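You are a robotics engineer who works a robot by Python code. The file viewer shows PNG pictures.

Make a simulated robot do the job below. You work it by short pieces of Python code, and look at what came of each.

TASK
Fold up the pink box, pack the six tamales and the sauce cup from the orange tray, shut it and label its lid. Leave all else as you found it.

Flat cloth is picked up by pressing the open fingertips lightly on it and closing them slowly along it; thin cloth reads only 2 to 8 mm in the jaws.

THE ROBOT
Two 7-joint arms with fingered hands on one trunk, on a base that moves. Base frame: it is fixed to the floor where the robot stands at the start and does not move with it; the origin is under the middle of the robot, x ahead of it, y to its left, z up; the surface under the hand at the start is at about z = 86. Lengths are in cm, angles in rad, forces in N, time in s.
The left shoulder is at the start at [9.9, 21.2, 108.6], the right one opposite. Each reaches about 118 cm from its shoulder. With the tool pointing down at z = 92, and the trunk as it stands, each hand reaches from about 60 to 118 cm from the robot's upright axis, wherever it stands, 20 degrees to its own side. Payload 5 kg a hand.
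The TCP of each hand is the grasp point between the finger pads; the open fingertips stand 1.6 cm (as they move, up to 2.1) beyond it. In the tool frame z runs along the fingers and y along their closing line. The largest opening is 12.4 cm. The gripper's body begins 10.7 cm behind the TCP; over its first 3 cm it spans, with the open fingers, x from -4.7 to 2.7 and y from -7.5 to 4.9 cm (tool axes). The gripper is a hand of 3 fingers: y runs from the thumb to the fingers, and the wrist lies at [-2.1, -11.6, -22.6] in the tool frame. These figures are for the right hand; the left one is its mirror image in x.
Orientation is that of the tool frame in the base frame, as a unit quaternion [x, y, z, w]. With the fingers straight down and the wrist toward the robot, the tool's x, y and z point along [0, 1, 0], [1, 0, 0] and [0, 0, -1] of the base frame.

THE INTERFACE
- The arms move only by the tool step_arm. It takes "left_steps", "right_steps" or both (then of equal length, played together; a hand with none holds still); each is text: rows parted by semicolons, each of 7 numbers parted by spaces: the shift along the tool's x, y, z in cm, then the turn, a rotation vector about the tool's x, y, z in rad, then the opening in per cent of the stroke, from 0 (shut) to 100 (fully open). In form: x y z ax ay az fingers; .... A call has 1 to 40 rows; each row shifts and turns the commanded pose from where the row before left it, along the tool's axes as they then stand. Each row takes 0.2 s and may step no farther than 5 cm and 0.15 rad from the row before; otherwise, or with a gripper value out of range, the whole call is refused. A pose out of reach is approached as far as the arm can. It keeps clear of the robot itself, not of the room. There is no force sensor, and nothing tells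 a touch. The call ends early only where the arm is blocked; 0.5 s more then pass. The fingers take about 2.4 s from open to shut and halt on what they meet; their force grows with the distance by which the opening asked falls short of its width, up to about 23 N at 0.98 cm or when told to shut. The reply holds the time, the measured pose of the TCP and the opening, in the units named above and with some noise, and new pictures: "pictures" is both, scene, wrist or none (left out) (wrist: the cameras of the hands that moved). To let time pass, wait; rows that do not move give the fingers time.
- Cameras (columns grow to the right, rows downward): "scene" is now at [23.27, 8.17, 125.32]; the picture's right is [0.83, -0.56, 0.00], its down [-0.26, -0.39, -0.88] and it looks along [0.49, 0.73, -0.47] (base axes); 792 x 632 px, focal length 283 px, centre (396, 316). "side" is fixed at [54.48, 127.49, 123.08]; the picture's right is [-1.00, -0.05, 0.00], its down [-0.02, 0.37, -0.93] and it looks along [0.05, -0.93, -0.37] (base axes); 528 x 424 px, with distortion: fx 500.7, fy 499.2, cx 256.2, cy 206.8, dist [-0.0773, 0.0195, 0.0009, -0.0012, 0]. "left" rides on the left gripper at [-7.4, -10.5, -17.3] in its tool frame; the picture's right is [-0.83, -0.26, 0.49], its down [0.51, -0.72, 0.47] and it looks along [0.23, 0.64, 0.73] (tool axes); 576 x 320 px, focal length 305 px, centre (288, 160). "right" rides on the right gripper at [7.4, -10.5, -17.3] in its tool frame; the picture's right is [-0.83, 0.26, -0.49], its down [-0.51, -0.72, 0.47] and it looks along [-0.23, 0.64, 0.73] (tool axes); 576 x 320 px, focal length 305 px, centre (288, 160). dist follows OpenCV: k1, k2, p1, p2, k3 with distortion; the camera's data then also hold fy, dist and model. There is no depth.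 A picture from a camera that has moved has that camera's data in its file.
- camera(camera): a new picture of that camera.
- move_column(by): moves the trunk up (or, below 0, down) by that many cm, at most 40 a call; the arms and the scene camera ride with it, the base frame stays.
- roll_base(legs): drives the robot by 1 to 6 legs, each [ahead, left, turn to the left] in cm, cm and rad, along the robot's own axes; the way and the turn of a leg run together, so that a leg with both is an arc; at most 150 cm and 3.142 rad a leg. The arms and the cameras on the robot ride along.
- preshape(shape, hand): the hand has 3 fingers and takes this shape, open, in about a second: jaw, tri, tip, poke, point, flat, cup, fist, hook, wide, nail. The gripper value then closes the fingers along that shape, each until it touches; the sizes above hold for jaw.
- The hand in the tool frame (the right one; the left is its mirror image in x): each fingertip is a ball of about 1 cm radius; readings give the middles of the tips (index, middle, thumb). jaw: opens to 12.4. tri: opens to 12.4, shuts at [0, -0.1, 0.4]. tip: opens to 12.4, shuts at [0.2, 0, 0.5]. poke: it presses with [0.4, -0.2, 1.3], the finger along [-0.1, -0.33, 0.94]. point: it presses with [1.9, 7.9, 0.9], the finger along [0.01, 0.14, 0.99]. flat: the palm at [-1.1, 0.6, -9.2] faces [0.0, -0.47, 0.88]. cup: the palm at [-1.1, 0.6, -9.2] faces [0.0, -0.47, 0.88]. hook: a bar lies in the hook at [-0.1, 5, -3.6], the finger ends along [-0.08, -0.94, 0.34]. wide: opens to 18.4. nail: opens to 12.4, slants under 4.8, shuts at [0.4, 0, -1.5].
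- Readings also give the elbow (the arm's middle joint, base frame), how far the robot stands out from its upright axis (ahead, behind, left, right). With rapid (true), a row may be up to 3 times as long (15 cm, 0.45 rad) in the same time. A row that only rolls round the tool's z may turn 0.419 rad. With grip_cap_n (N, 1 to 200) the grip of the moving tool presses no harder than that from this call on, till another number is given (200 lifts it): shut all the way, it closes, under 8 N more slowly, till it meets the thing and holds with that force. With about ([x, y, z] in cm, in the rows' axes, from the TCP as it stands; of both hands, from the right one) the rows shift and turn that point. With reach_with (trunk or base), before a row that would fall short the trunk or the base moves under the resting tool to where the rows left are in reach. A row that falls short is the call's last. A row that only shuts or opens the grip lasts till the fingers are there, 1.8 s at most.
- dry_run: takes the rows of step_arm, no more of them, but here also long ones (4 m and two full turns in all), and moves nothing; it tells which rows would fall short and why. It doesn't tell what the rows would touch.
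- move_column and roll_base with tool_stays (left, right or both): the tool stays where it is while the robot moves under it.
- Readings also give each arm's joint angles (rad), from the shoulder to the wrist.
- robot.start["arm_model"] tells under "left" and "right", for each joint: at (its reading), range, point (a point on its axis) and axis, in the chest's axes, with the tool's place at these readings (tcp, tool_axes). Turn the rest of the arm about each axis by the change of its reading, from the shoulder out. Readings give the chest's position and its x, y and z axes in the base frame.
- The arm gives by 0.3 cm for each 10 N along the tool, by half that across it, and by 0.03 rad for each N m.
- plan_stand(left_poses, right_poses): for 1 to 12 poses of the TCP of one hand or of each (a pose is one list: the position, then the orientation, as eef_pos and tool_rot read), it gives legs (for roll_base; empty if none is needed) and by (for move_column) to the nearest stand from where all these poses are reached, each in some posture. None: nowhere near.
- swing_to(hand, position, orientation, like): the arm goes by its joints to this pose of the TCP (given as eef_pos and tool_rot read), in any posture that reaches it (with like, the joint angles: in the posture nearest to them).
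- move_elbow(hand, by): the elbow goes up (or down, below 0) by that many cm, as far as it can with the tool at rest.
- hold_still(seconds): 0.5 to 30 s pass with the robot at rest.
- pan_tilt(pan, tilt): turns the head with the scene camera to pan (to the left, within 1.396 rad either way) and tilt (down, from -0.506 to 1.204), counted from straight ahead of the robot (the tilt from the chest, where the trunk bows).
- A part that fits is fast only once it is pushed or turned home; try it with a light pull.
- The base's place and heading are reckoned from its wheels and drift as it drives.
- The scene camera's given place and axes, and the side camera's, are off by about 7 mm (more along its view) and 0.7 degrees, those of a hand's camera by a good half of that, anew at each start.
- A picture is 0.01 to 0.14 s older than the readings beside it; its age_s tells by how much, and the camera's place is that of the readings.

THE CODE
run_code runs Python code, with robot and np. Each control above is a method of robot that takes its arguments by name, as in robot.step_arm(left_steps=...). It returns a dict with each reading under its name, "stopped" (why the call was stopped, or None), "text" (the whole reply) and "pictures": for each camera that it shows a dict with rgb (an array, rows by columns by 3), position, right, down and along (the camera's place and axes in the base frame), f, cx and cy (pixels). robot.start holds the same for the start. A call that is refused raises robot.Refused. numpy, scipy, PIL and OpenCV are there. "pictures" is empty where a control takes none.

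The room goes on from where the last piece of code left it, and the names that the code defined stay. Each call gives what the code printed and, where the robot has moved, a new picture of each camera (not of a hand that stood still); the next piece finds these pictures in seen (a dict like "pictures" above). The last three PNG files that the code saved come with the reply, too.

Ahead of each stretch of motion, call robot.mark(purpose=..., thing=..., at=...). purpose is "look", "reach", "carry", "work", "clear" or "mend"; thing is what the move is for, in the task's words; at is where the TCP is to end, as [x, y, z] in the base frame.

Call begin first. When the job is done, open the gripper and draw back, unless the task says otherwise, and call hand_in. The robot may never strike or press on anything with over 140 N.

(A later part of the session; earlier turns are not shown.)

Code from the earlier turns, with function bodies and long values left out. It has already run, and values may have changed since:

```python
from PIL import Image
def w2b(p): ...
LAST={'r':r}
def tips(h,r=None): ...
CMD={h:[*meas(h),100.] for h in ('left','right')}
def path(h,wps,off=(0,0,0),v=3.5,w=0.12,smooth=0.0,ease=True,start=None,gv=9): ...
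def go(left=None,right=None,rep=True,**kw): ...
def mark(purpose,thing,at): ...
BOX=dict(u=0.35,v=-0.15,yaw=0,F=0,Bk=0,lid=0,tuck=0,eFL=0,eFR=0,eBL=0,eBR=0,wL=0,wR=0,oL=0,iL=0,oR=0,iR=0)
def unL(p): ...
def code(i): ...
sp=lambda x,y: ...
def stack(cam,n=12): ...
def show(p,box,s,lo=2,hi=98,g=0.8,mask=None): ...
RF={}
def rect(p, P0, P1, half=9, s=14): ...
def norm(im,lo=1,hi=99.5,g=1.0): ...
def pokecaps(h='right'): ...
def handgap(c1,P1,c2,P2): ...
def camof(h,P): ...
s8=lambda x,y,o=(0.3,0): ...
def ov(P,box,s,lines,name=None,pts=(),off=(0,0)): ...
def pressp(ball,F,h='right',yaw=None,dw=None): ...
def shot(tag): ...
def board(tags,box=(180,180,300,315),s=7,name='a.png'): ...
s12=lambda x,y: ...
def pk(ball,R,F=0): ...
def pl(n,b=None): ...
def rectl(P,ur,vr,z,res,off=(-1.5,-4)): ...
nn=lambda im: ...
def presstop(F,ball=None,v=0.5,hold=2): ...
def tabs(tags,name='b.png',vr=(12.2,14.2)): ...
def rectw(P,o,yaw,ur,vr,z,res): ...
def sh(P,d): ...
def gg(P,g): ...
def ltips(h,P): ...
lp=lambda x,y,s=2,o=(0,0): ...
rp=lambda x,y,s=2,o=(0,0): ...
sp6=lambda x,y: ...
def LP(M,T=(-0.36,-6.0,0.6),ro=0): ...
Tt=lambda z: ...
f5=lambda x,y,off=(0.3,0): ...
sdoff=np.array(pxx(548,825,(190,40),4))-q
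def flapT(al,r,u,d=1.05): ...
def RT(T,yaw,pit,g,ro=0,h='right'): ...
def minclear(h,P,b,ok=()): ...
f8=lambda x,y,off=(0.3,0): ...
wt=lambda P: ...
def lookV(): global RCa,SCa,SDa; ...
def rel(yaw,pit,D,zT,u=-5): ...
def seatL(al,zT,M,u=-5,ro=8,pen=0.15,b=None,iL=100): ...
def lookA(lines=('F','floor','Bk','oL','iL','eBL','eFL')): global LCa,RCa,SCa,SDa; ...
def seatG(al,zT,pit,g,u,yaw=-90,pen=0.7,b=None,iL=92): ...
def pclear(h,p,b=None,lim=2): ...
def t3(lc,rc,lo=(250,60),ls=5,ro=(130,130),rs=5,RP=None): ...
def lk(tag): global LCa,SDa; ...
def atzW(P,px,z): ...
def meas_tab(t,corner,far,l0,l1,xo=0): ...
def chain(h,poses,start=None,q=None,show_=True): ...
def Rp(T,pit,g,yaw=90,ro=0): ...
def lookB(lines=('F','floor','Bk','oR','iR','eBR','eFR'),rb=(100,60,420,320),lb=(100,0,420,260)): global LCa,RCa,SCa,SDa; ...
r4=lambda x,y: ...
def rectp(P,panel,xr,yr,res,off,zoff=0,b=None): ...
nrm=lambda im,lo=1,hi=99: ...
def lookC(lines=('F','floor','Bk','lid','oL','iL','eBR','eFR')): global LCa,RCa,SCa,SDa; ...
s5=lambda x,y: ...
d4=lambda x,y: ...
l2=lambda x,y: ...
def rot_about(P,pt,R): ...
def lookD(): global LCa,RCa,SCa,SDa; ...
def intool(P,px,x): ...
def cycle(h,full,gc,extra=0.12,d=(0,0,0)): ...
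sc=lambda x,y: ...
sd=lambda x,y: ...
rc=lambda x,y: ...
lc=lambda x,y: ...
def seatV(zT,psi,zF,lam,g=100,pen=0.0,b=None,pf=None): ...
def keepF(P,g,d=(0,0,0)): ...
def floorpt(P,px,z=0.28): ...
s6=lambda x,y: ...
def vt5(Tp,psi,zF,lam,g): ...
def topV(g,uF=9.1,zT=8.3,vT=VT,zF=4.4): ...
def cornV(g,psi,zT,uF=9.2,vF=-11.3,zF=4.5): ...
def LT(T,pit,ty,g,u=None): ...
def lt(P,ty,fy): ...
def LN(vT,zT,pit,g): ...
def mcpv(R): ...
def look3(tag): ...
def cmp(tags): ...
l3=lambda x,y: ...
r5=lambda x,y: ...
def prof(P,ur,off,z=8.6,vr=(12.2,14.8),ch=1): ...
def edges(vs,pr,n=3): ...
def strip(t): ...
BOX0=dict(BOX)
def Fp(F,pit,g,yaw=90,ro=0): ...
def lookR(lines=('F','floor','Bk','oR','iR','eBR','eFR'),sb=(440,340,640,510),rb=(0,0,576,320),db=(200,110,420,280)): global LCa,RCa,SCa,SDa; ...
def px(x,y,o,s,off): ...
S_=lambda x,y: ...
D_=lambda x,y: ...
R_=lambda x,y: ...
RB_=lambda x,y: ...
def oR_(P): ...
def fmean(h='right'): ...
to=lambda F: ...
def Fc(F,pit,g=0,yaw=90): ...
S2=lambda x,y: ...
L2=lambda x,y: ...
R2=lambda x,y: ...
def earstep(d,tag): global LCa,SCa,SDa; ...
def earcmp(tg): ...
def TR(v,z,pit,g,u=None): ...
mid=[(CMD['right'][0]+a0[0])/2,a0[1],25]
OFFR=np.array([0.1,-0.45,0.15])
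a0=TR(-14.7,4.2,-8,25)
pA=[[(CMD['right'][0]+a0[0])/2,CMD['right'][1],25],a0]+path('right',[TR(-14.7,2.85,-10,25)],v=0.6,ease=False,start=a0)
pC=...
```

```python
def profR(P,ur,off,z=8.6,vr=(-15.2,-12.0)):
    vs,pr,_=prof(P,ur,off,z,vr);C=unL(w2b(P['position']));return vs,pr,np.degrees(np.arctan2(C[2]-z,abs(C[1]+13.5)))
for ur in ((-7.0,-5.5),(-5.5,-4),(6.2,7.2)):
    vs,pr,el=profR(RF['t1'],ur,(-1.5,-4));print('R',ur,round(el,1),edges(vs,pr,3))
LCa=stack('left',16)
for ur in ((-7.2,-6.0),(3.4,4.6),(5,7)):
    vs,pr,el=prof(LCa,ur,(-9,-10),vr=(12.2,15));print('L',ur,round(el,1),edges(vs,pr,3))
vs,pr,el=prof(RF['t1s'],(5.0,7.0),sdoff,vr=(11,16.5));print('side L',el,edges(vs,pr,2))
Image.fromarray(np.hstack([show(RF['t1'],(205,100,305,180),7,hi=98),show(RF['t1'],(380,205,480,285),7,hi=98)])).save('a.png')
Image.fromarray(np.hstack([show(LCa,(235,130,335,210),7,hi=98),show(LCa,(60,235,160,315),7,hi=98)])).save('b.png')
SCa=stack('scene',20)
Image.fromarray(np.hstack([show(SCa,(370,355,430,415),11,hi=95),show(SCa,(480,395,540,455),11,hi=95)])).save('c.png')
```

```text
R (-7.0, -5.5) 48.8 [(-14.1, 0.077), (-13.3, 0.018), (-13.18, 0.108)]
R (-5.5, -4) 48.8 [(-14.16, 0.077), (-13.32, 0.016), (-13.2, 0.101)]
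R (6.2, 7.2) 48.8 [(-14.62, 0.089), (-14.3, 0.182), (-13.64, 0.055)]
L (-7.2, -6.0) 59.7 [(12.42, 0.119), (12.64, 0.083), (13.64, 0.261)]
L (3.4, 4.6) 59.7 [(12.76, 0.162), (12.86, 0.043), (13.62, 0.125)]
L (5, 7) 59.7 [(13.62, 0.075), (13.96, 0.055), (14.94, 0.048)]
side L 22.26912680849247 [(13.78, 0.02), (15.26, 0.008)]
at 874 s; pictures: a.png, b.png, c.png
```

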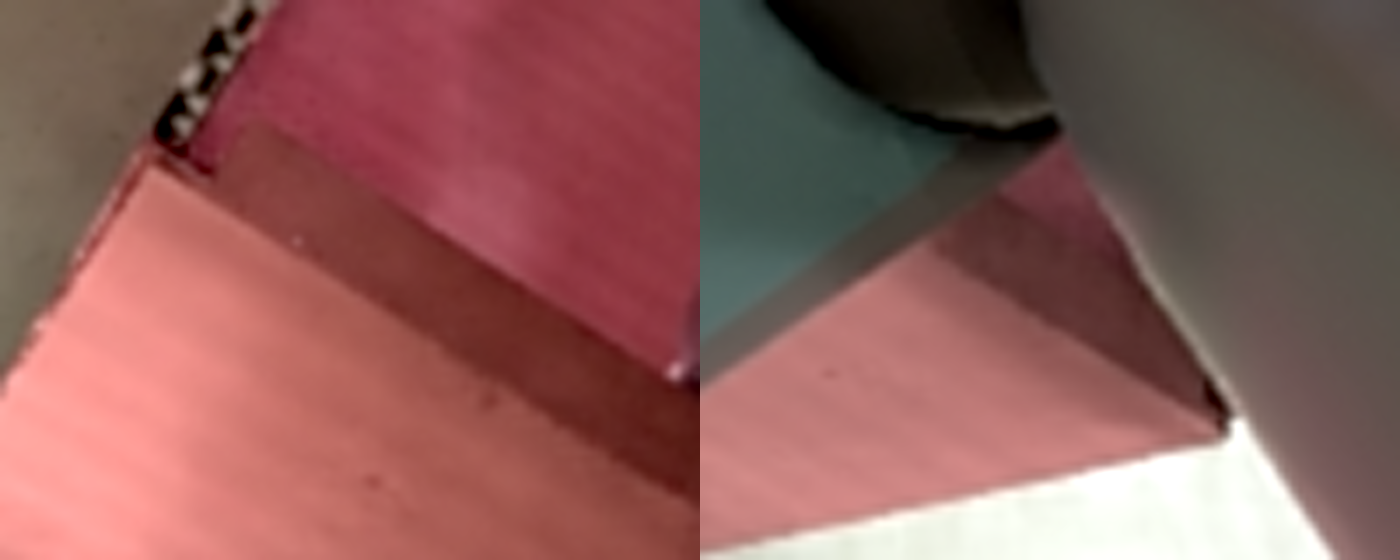

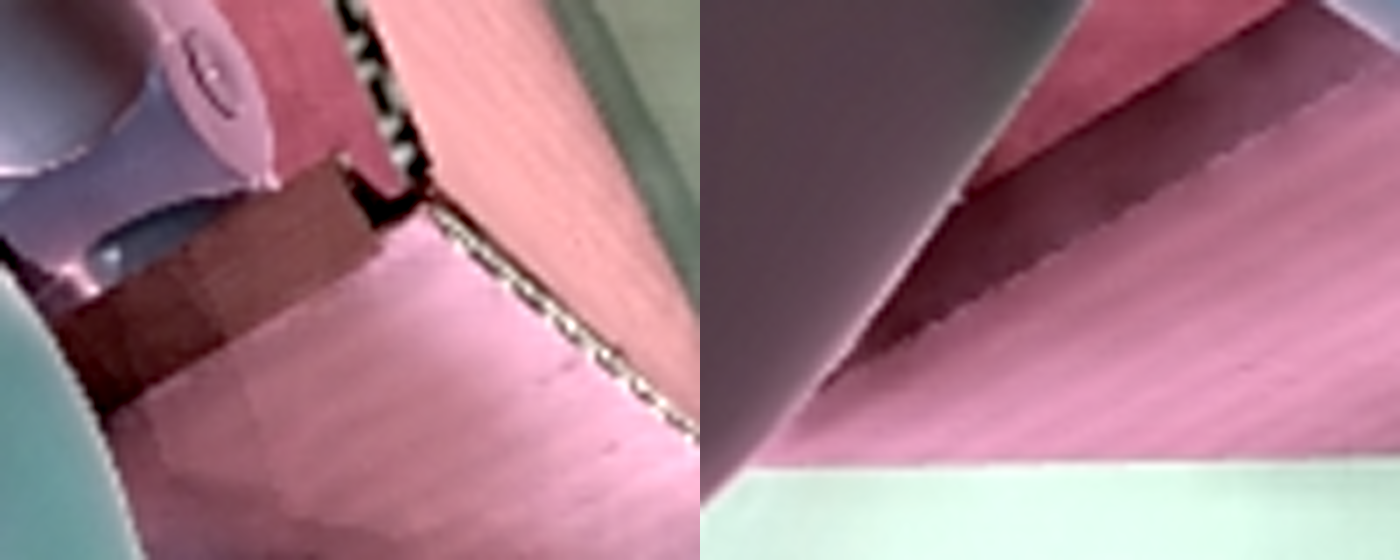

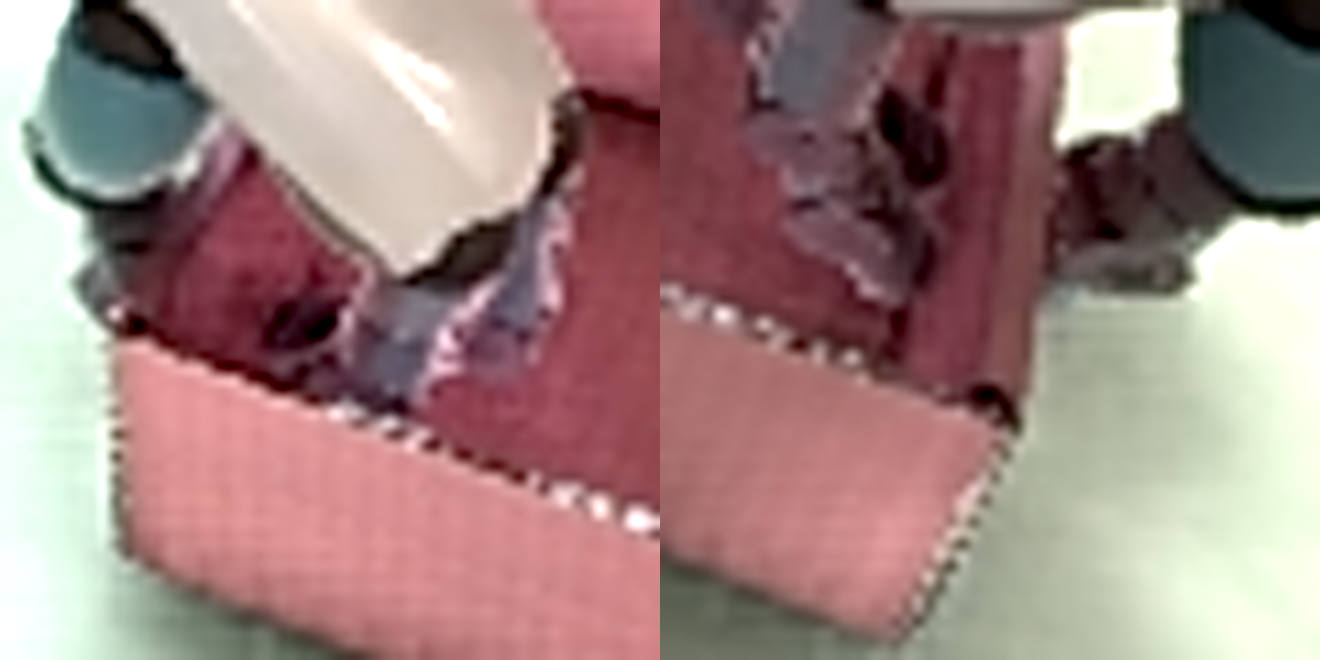

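```python
Bn=dict(BOX);BOX.update(BOX0)
for t in ('p0','q0','q45','q82','q105','r0'): strip(t)
BOX.update(Bn)
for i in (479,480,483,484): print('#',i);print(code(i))
```

```text
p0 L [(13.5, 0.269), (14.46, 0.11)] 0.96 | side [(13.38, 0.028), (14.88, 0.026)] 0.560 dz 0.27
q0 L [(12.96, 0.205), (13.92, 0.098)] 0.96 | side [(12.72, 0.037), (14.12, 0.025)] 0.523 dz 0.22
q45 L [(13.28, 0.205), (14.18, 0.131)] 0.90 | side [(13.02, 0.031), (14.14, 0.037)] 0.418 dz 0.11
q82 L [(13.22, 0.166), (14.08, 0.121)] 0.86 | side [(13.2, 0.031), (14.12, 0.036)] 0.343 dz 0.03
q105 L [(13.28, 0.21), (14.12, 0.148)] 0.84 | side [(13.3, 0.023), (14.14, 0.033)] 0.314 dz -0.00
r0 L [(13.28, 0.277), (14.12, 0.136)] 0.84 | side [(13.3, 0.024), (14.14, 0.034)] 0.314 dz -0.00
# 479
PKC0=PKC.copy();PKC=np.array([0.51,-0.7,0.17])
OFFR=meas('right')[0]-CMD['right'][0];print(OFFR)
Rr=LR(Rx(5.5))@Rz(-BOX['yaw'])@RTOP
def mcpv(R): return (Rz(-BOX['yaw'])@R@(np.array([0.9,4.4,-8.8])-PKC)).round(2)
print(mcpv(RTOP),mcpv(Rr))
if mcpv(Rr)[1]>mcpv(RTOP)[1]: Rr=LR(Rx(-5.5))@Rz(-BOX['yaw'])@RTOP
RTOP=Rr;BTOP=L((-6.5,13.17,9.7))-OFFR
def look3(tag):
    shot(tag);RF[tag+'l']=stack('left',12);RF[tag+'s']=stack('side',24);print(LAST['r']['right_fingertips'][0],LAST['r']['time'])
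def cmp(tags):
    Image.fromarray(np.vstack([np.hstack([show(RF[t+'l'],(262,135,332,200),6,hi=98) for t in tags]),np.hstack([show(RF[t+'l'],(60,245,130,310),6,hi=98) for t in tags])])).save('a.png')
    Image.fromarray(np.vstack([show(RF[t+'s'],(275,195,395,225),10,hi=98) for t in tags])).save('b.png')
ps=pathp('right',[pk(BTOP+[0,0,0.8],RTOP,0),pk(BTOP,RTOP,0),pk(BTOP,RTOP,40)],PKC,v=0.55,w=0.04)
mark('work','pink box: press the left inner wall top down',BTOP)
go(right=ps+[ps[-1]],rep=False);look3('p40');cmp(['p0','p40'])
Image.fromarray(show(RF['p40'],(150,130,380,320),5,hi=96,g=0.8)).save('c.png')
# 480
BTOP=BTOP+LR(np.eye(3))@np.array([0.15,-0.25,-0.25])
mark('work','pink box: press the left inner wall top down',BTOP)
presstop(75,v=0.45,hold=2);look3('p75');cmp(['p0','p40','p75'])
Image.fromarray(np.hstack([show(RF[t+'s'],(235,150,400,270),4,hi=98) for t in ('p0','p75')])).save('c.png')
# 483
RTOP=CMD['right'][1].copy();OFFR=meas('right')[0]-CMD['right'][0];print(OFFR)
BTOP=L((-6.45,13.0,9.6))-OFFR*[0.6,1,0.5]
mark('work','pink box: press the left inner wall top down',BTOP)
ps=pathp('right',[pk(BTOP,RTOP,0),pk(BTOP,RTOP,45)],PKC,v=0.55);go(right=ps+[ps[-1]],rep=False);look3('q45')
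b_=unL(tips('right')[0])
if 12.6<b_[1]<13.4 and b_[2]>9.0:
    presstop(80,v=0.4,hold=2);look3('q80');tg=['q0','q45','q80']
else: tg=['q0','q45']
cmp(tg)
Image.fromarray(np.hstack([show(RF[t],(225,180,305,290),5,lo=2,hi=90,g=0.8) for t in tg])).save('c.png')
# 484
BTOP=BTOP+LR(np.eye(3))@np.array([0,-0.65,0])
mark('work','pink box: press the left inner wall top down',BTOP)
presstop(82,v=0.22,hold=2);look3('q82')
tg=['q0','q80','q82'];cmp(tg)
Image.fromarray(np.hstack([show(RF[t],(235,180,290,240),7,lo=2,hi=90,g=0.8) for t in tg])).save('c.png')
at 874 s; pictures: none, as the robot has not moved
```

```python
P0=CMD['right']
mark('work','pink box: check the right tabs',P0[0])
P1=gg(sh(P0,(0,0.15,0)),14)
go(right=[P1,P1])
print(LAST['r']['right_fingertips'],[unL(t).round(2).tolist() for t in tips('right')])
def stripR(tag,urs=((-7.0,-5.5),(-5.5,-4))):
    RF[tag]=stack('right',16);RF[tag]['r']=LAST['r'];RF[tag+'s']=stack('side',20);RF[tag+'c']=stack('scene',16);o=[]
    for ur in urs:
        vs,pr,el=profR(RF[tag],ur,(-1.5,-4),vr=(-15.4,-12.4));e=edges(vs,pr,2);o.append((e[0][0],e[1][0],round(e[1][0]-e[0][0],2)))
    print(tag,'el %.1f'%el,o)
RF['t1c']=SCa
stripR('t2')
def cmpR(tg,rb=(185,100,325,220)):
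    n=len(tg)
    Image.fromarray(np.hstack([show(RF[t],rb,max(1,1400//n//(rb[2]-rb[0])),hi=98) for t in tg])).save('a.png')
    Image.fromarray(np.hstack([show(RF[t+'c'],(475,385,540,455),1400//n//65,hi=95) for t in tg])).save('b.png')
    Image.fromarray(np.hstack([show(RF[t+'s'],(270,145,345,215),1400//n//75,hi=90) for t in tg])).save('c.png')
cmpR(['t1','t2'])
```

```text
right tcp [ -4.37 -18.47   2.88] err [ 0.33 -0.48  0.2 ] rot err [-0.04 -0.49 -0.2 ] w 1.82 elbow [-28. -65.  38.] q [ 1.82  0.99 -1.77  2.   -1.47  0.74  2.59]
   tips [[-4.99, -17.43, 2.64], [-2.61, -17.53, 2.68], [-4.65, -20.31, 2.66]]
[[0.77, 0.94, 0.22], [-1.59, 1.2, 0.19], [0.0, -1.86, 0.25]] [[-1.83, -12.2, 2.64], [0.53, -11.95, 2.68], [-1.07, -15.0, 2.66]]
t2 el 50.6 [(-13.84, -12.96, 0.88), (-13.88, -13.0, 0.88)]
at 874 s; pictures: scene, right, side, a.png, b.png, c.png
```

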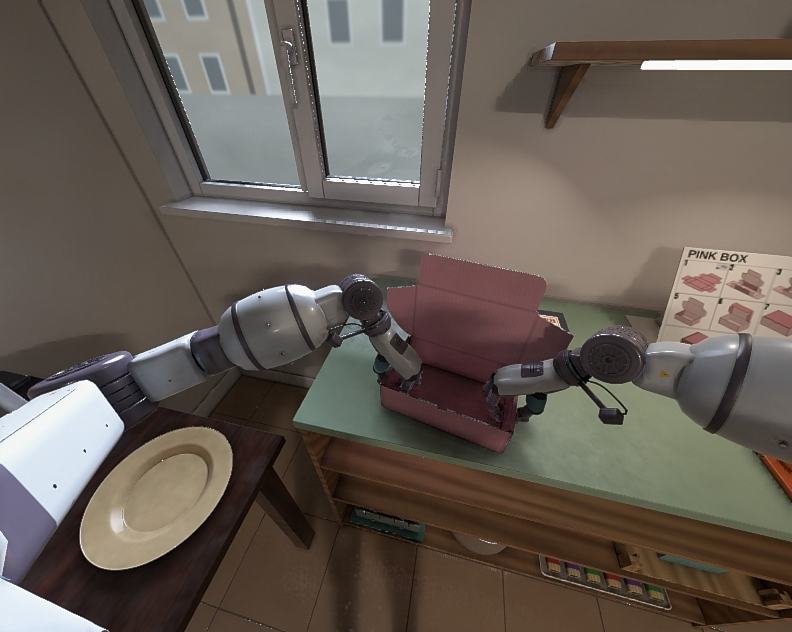

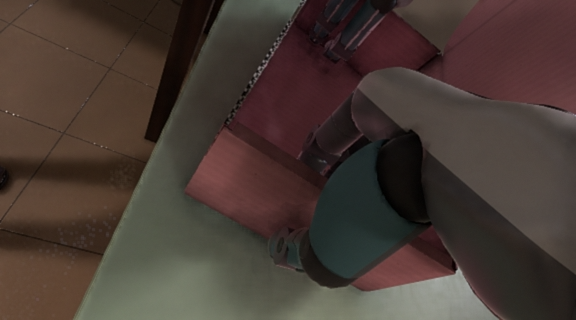

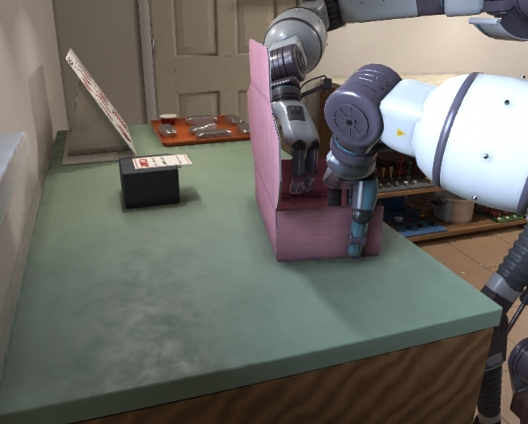

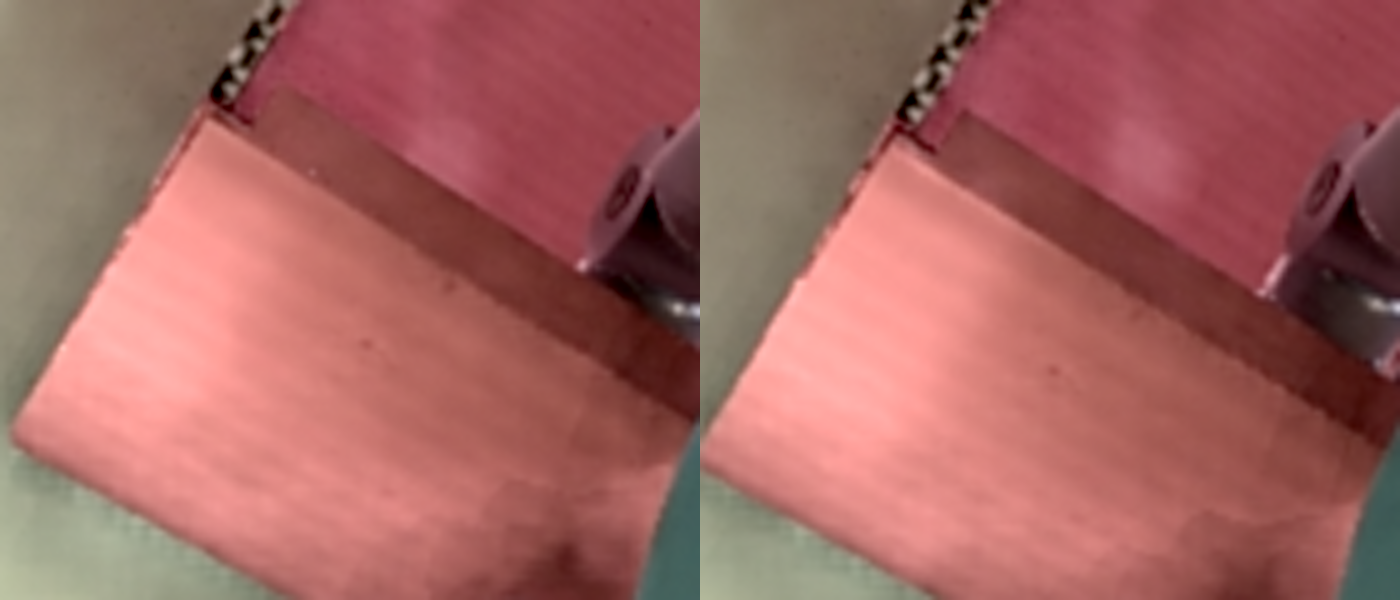

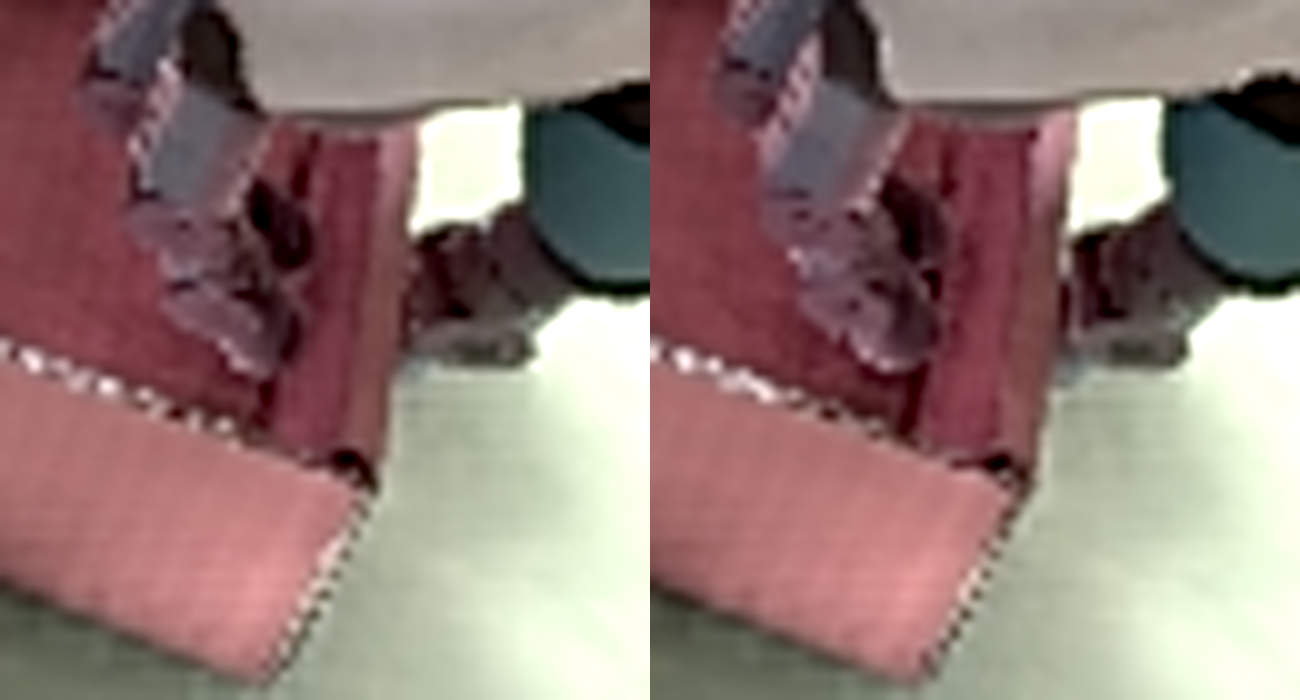

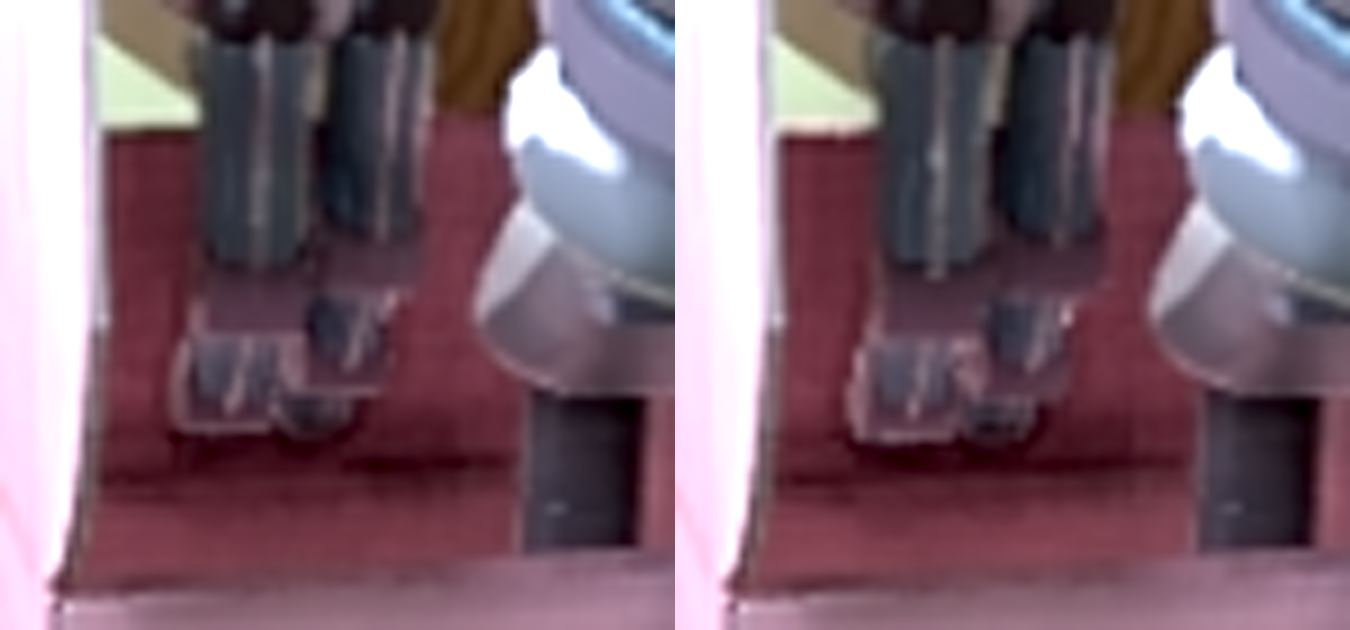

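```python
P1=gg(sh(P0,(0,0.15,0)),18)
ps=[P1,P1,gg(sh(P0,(0,0.1,0)),12),gg(sh(P0,(0,0.05,0)),6),gg(P0,0),gg(P0,0)]
mark('work','pink box: press the right inner wall out against the ears',P0[0])
go(right=ps[:2],rep=False);print(LAST['r']['right_fingertips'],LAST['r']['right_gripper_width']);stripR('t3')
go(right=ps[2:],grip_cap_n=200);print(LAST['r']['right_fingertips'],[unL(t).round(2).tolist() for t in tips('right')]);stripR('t4')
cmpR(['t2','t3','t4'])
```

```text
[[0.76, 1.19, 0.22], [-1.61, 1.34, 0.17], [0.0, -1.86, 0.25]] 2.27
t3 el 50.3 [(-13.84, -12.98, 0.86), (-13.9, -13.0, 0.9)]
right tcp [ -4.58 -18.64   2.78] err [ 0.15 -0.5   0.1 ] rot err [-0.04 -0.49 -0.31] w 1.1 elbow [-28. -65.  38.] q [ 1.81  0.99 -1.77  2.   -1.47  0.74  2.59]
   tips [[-5.1, -17.59, 2.62], [-2.89, -18.0, 2.47], [-4.79, -20.18, 2.61]]
[[0.68, 0.96, 0.14], [-1.56, 0.9, 0.31], [-0.02, -1.55, 0.2]] [[-1.92, -12.38, 2.62], [0.32, -12.46, 2.47], [-1.23, -14.89, 2.61]]
t4 el 49.2 [(-14.0, -13.14, 0.86), (-14.02, -13.16, 0.86)]
at 877 s; pictures: scene, right, side, a.png, b.png, c.png
```

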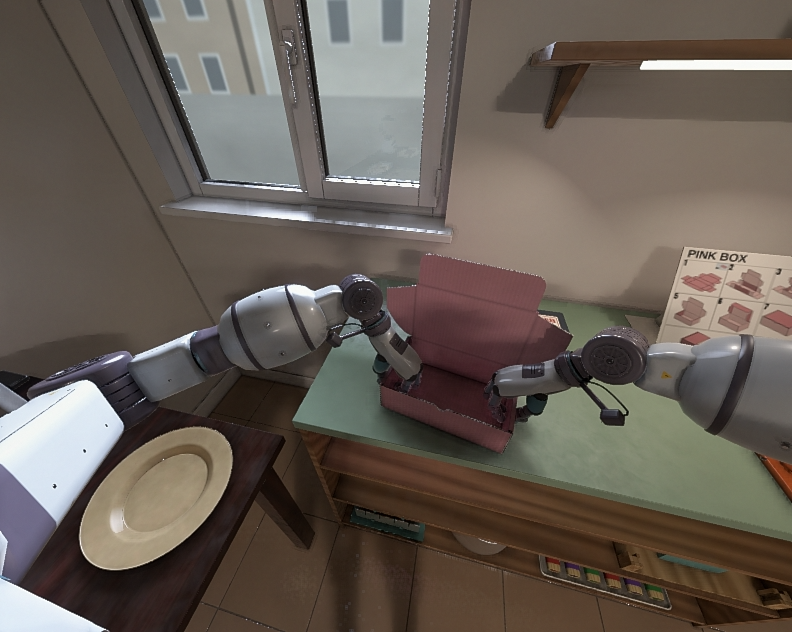

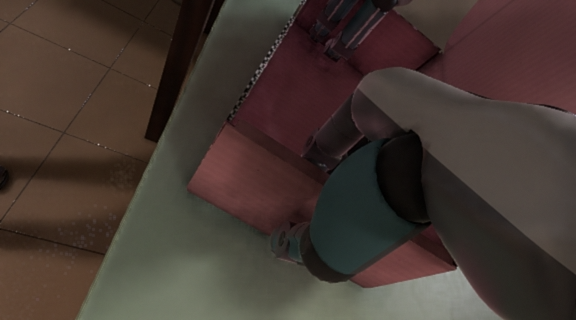

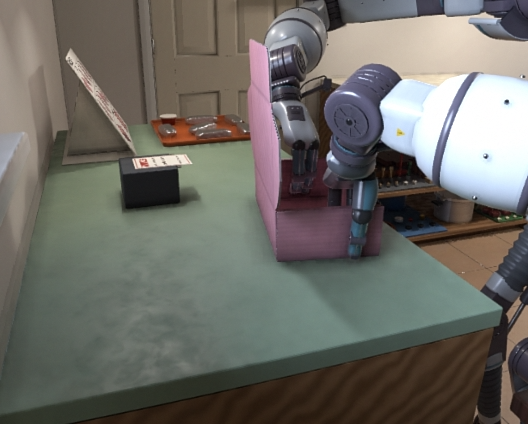

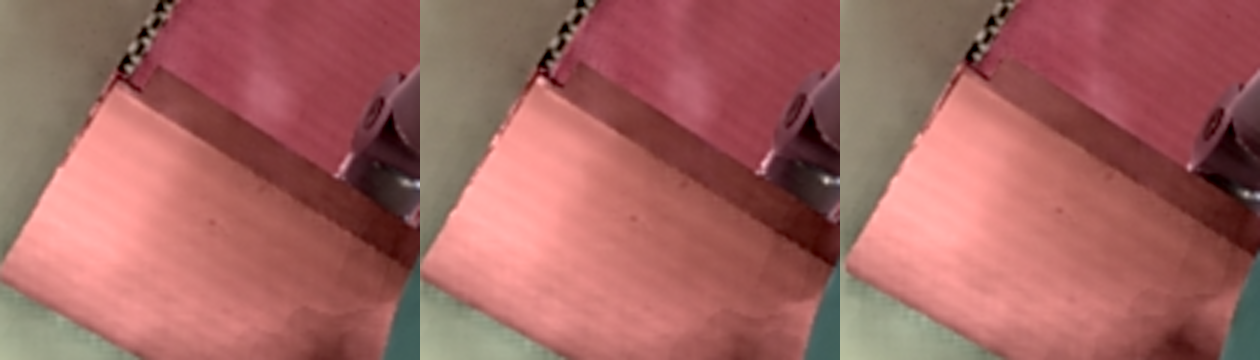

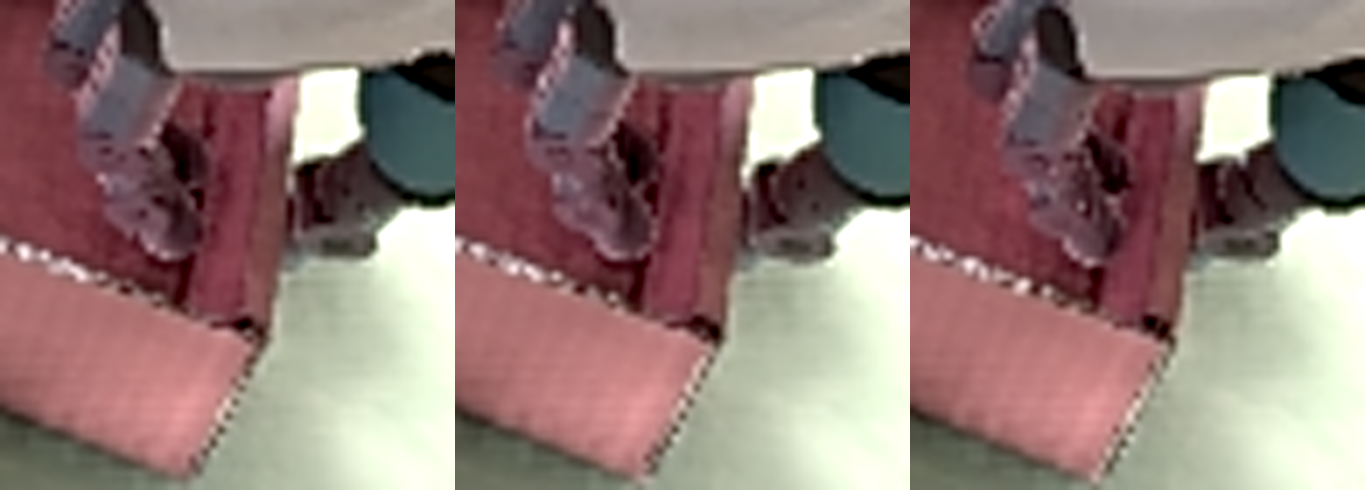

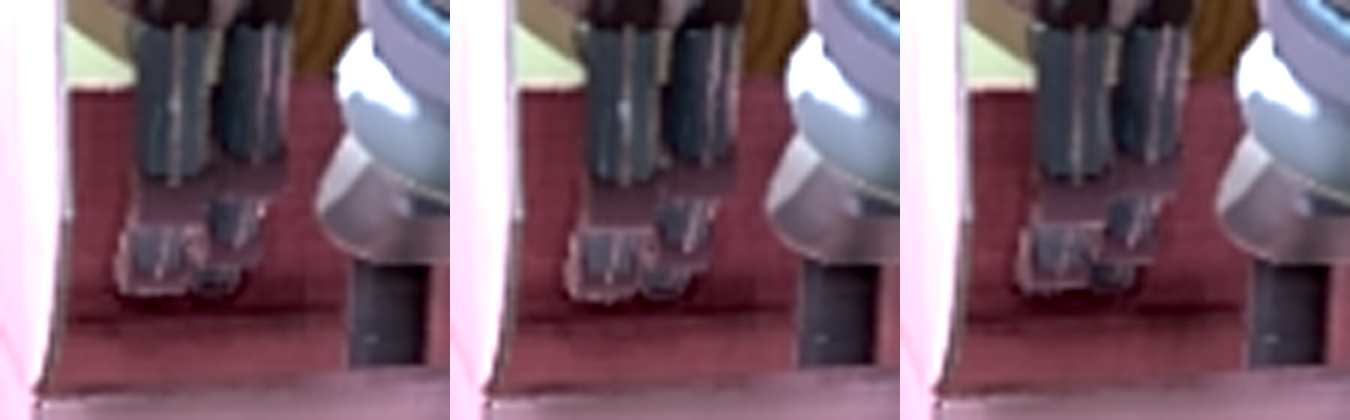

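```python
pR=path('right',[sh(P0,(0,0,-1.55))],v=0.35,ease=False)
mark('work','pink box: press the right tabs home',pR[-1][0])
go(right=pR+[pR[-1]]);print(LAST['r']['right_fingertips'],[unL(t).round(2).tolist() for t in tips('right')]);stripR('t5')
cmpR(['t4','t5'])
```

```text
right tcp [ -4.61 -18.61   2.  ] err [ 0.12 -0.47  0.87] rot err [-0.06 -0.6  -0.31] w 1.17 elbow [-28. -65.  37.] q [ 1.8   0.99 -1.77  2.   -1.48  0.73  2.59]
   tips [[-5.27, -17.68, 1.82], [-2.94, -17.98, 1.75], [-4.82, -20.15, 1.83]]
[[0.8, 0.82, 0.16], [-1.55, 0.88, 0.25], [-0.02, -1.55, 0.2]] [[-2.07, -12.49, 1.82], [0.28, -12.45, 1.75], [-1.27, -14.87, 1.83]]
t5 el 47.1 [(-14.1, -13.24, 0.86), (-14.14, -13.26, 0.88)]
at 878 s; pictures: scene, right, side, a.png, b.png, c.png
```

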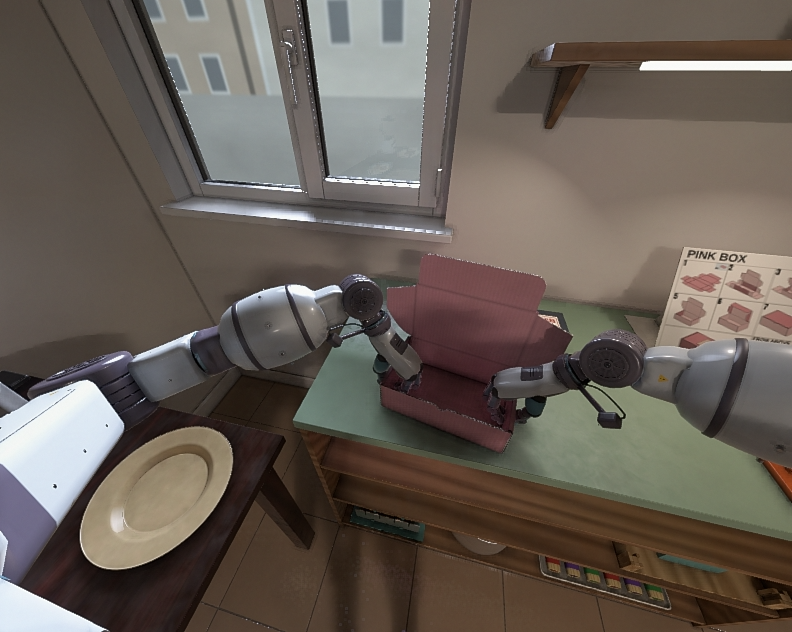

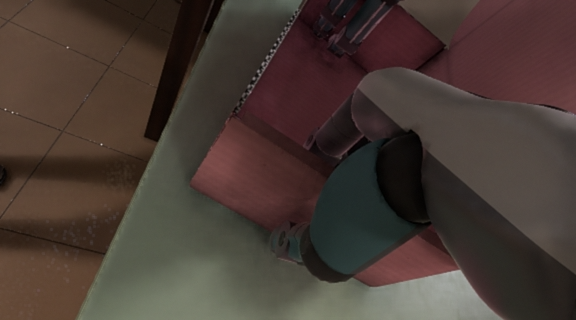

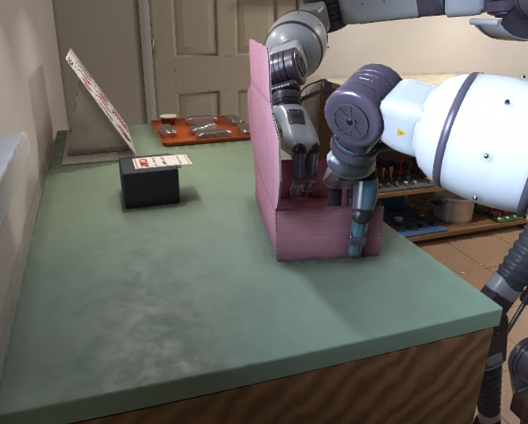

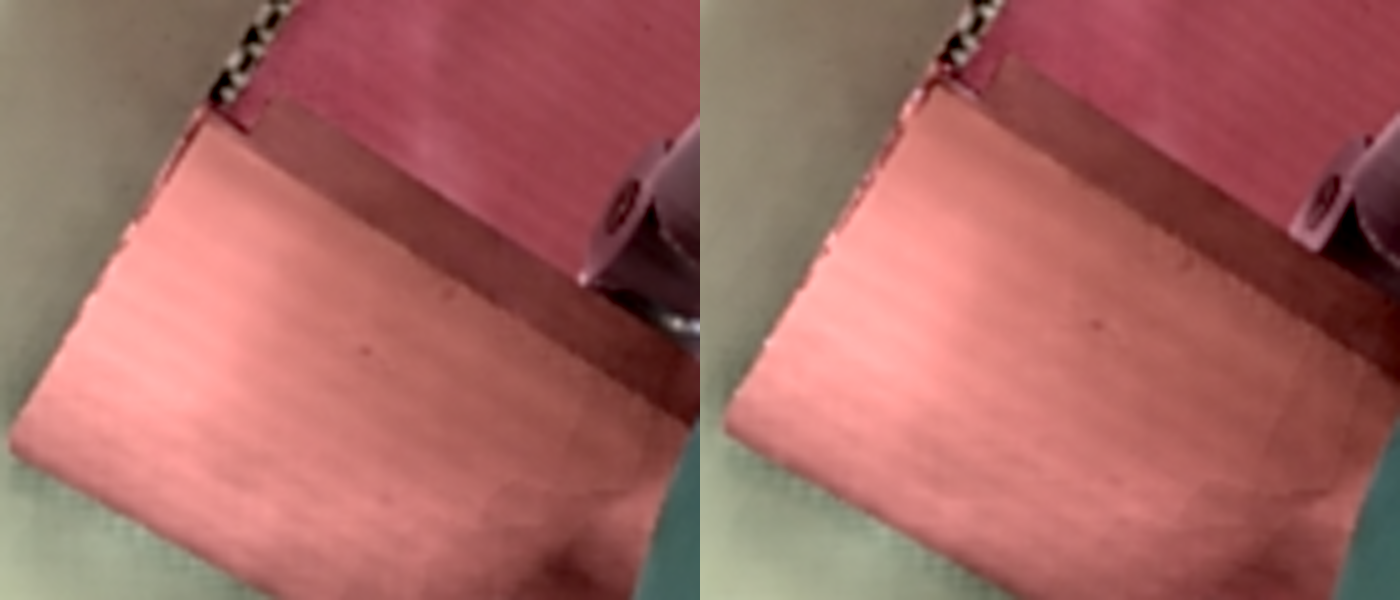

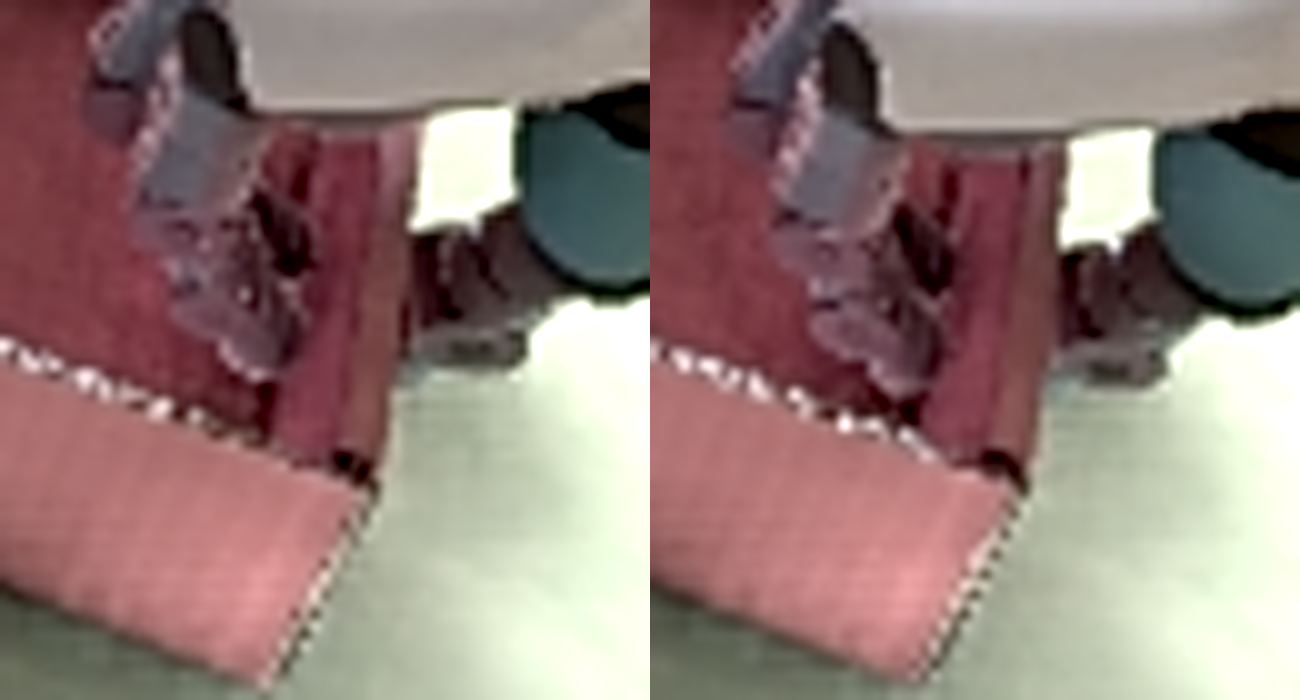

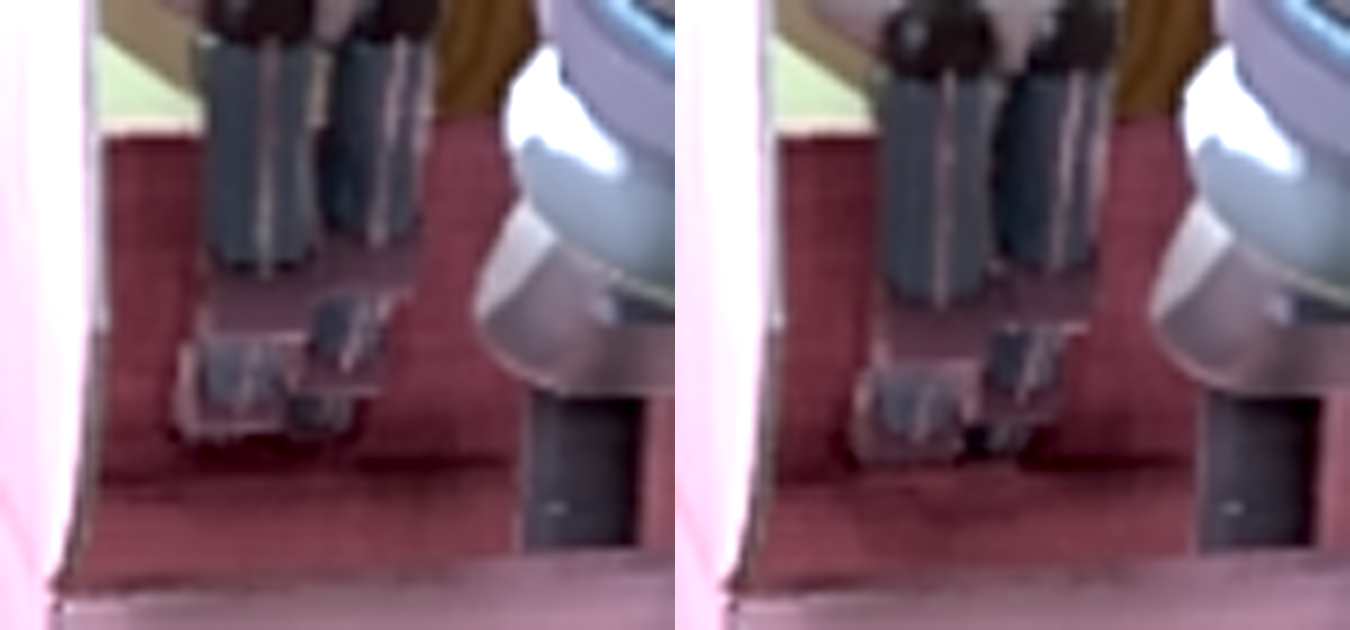

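```python
RF['u0l']=stack('left',16);RF['u0s']=stack('side',24);RF['u0c']=stack('scene',16)
PL=CMD['left']
l1=sh(PL,(0,0,1.35));l2=gg(sh(PL,(0,0.1,1.8)),14);l3=gg(sh(PL,(0,0.1,2.2)),32)
pL=path('left',[l1],v=0.5,ease=False)+path('left',[l2,l3],v=0.5,gv=6,ease=False,start=l1)
mark('clear','left side wall of the pink box',l3[0])
go(left=pL+[pL[-1]]*3)
RF['u1l']=stack('left',16);RF['u1s']=stack('side',24);RF['u1c']=stack('scene',16)
for t in ('u0','u1'):
    for ur in ((3.4,4.6),(-7.2,-6.2)):
        vs,pr,el=prof(RF[t+'l'],ur,(-9,-10),vr=(12.4,14.6));print(t,ur,round(el,1),edges(vs,pr,2))
Image.fromarray(np.hstack([show(RF[t+'l'],(220,110,360,240),5,hi=98) for t in ('u0','u1')])).save('a.png')
Image.fromarray(np.hstack([show(RF[t+'c'],(365,345,435,415),10,hi=95) for t in ('u0','u1')])).save('b.png')
Image.fromarray(np.hstack([show(RF[t+'s'],(240,30,400,270),4,hi=98) for t in ('u0','u1')])).save('c.png')
```

```text
left tcp [-3.16  7.71  2.61] err [0.12 0.01 0.06] rot err [ 0.08  0.07 -0.18] w 3.93 elbow [-29.  48.  21.] q [ 1.24  0.81 -0.99  1.9   1.49 -1.38 -0.82]
   tips [[-4.47, 5.1, 1.73], [-2.03, 4.57, 1.74], [-2.71, 10.86, 2.64]]
u0 (3.4, 4.6) 59.7 [(12.76, 0.177), (13.62, 0.148)]
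u0 (-7.2, -6.2) 59.7 [(12.44, 0.121), (13.66, 0.225)]
u1 (3.4, 4.6) 60.0 [(13.22, 0.192), (14.08, 0.111)]
u1 (-7.2, -6.2) 60.0 [(12.62, 0.276), (14.06, 0.193)]
at 882 s; pictures: scene, left, side, a.png, b.png, c.png
```

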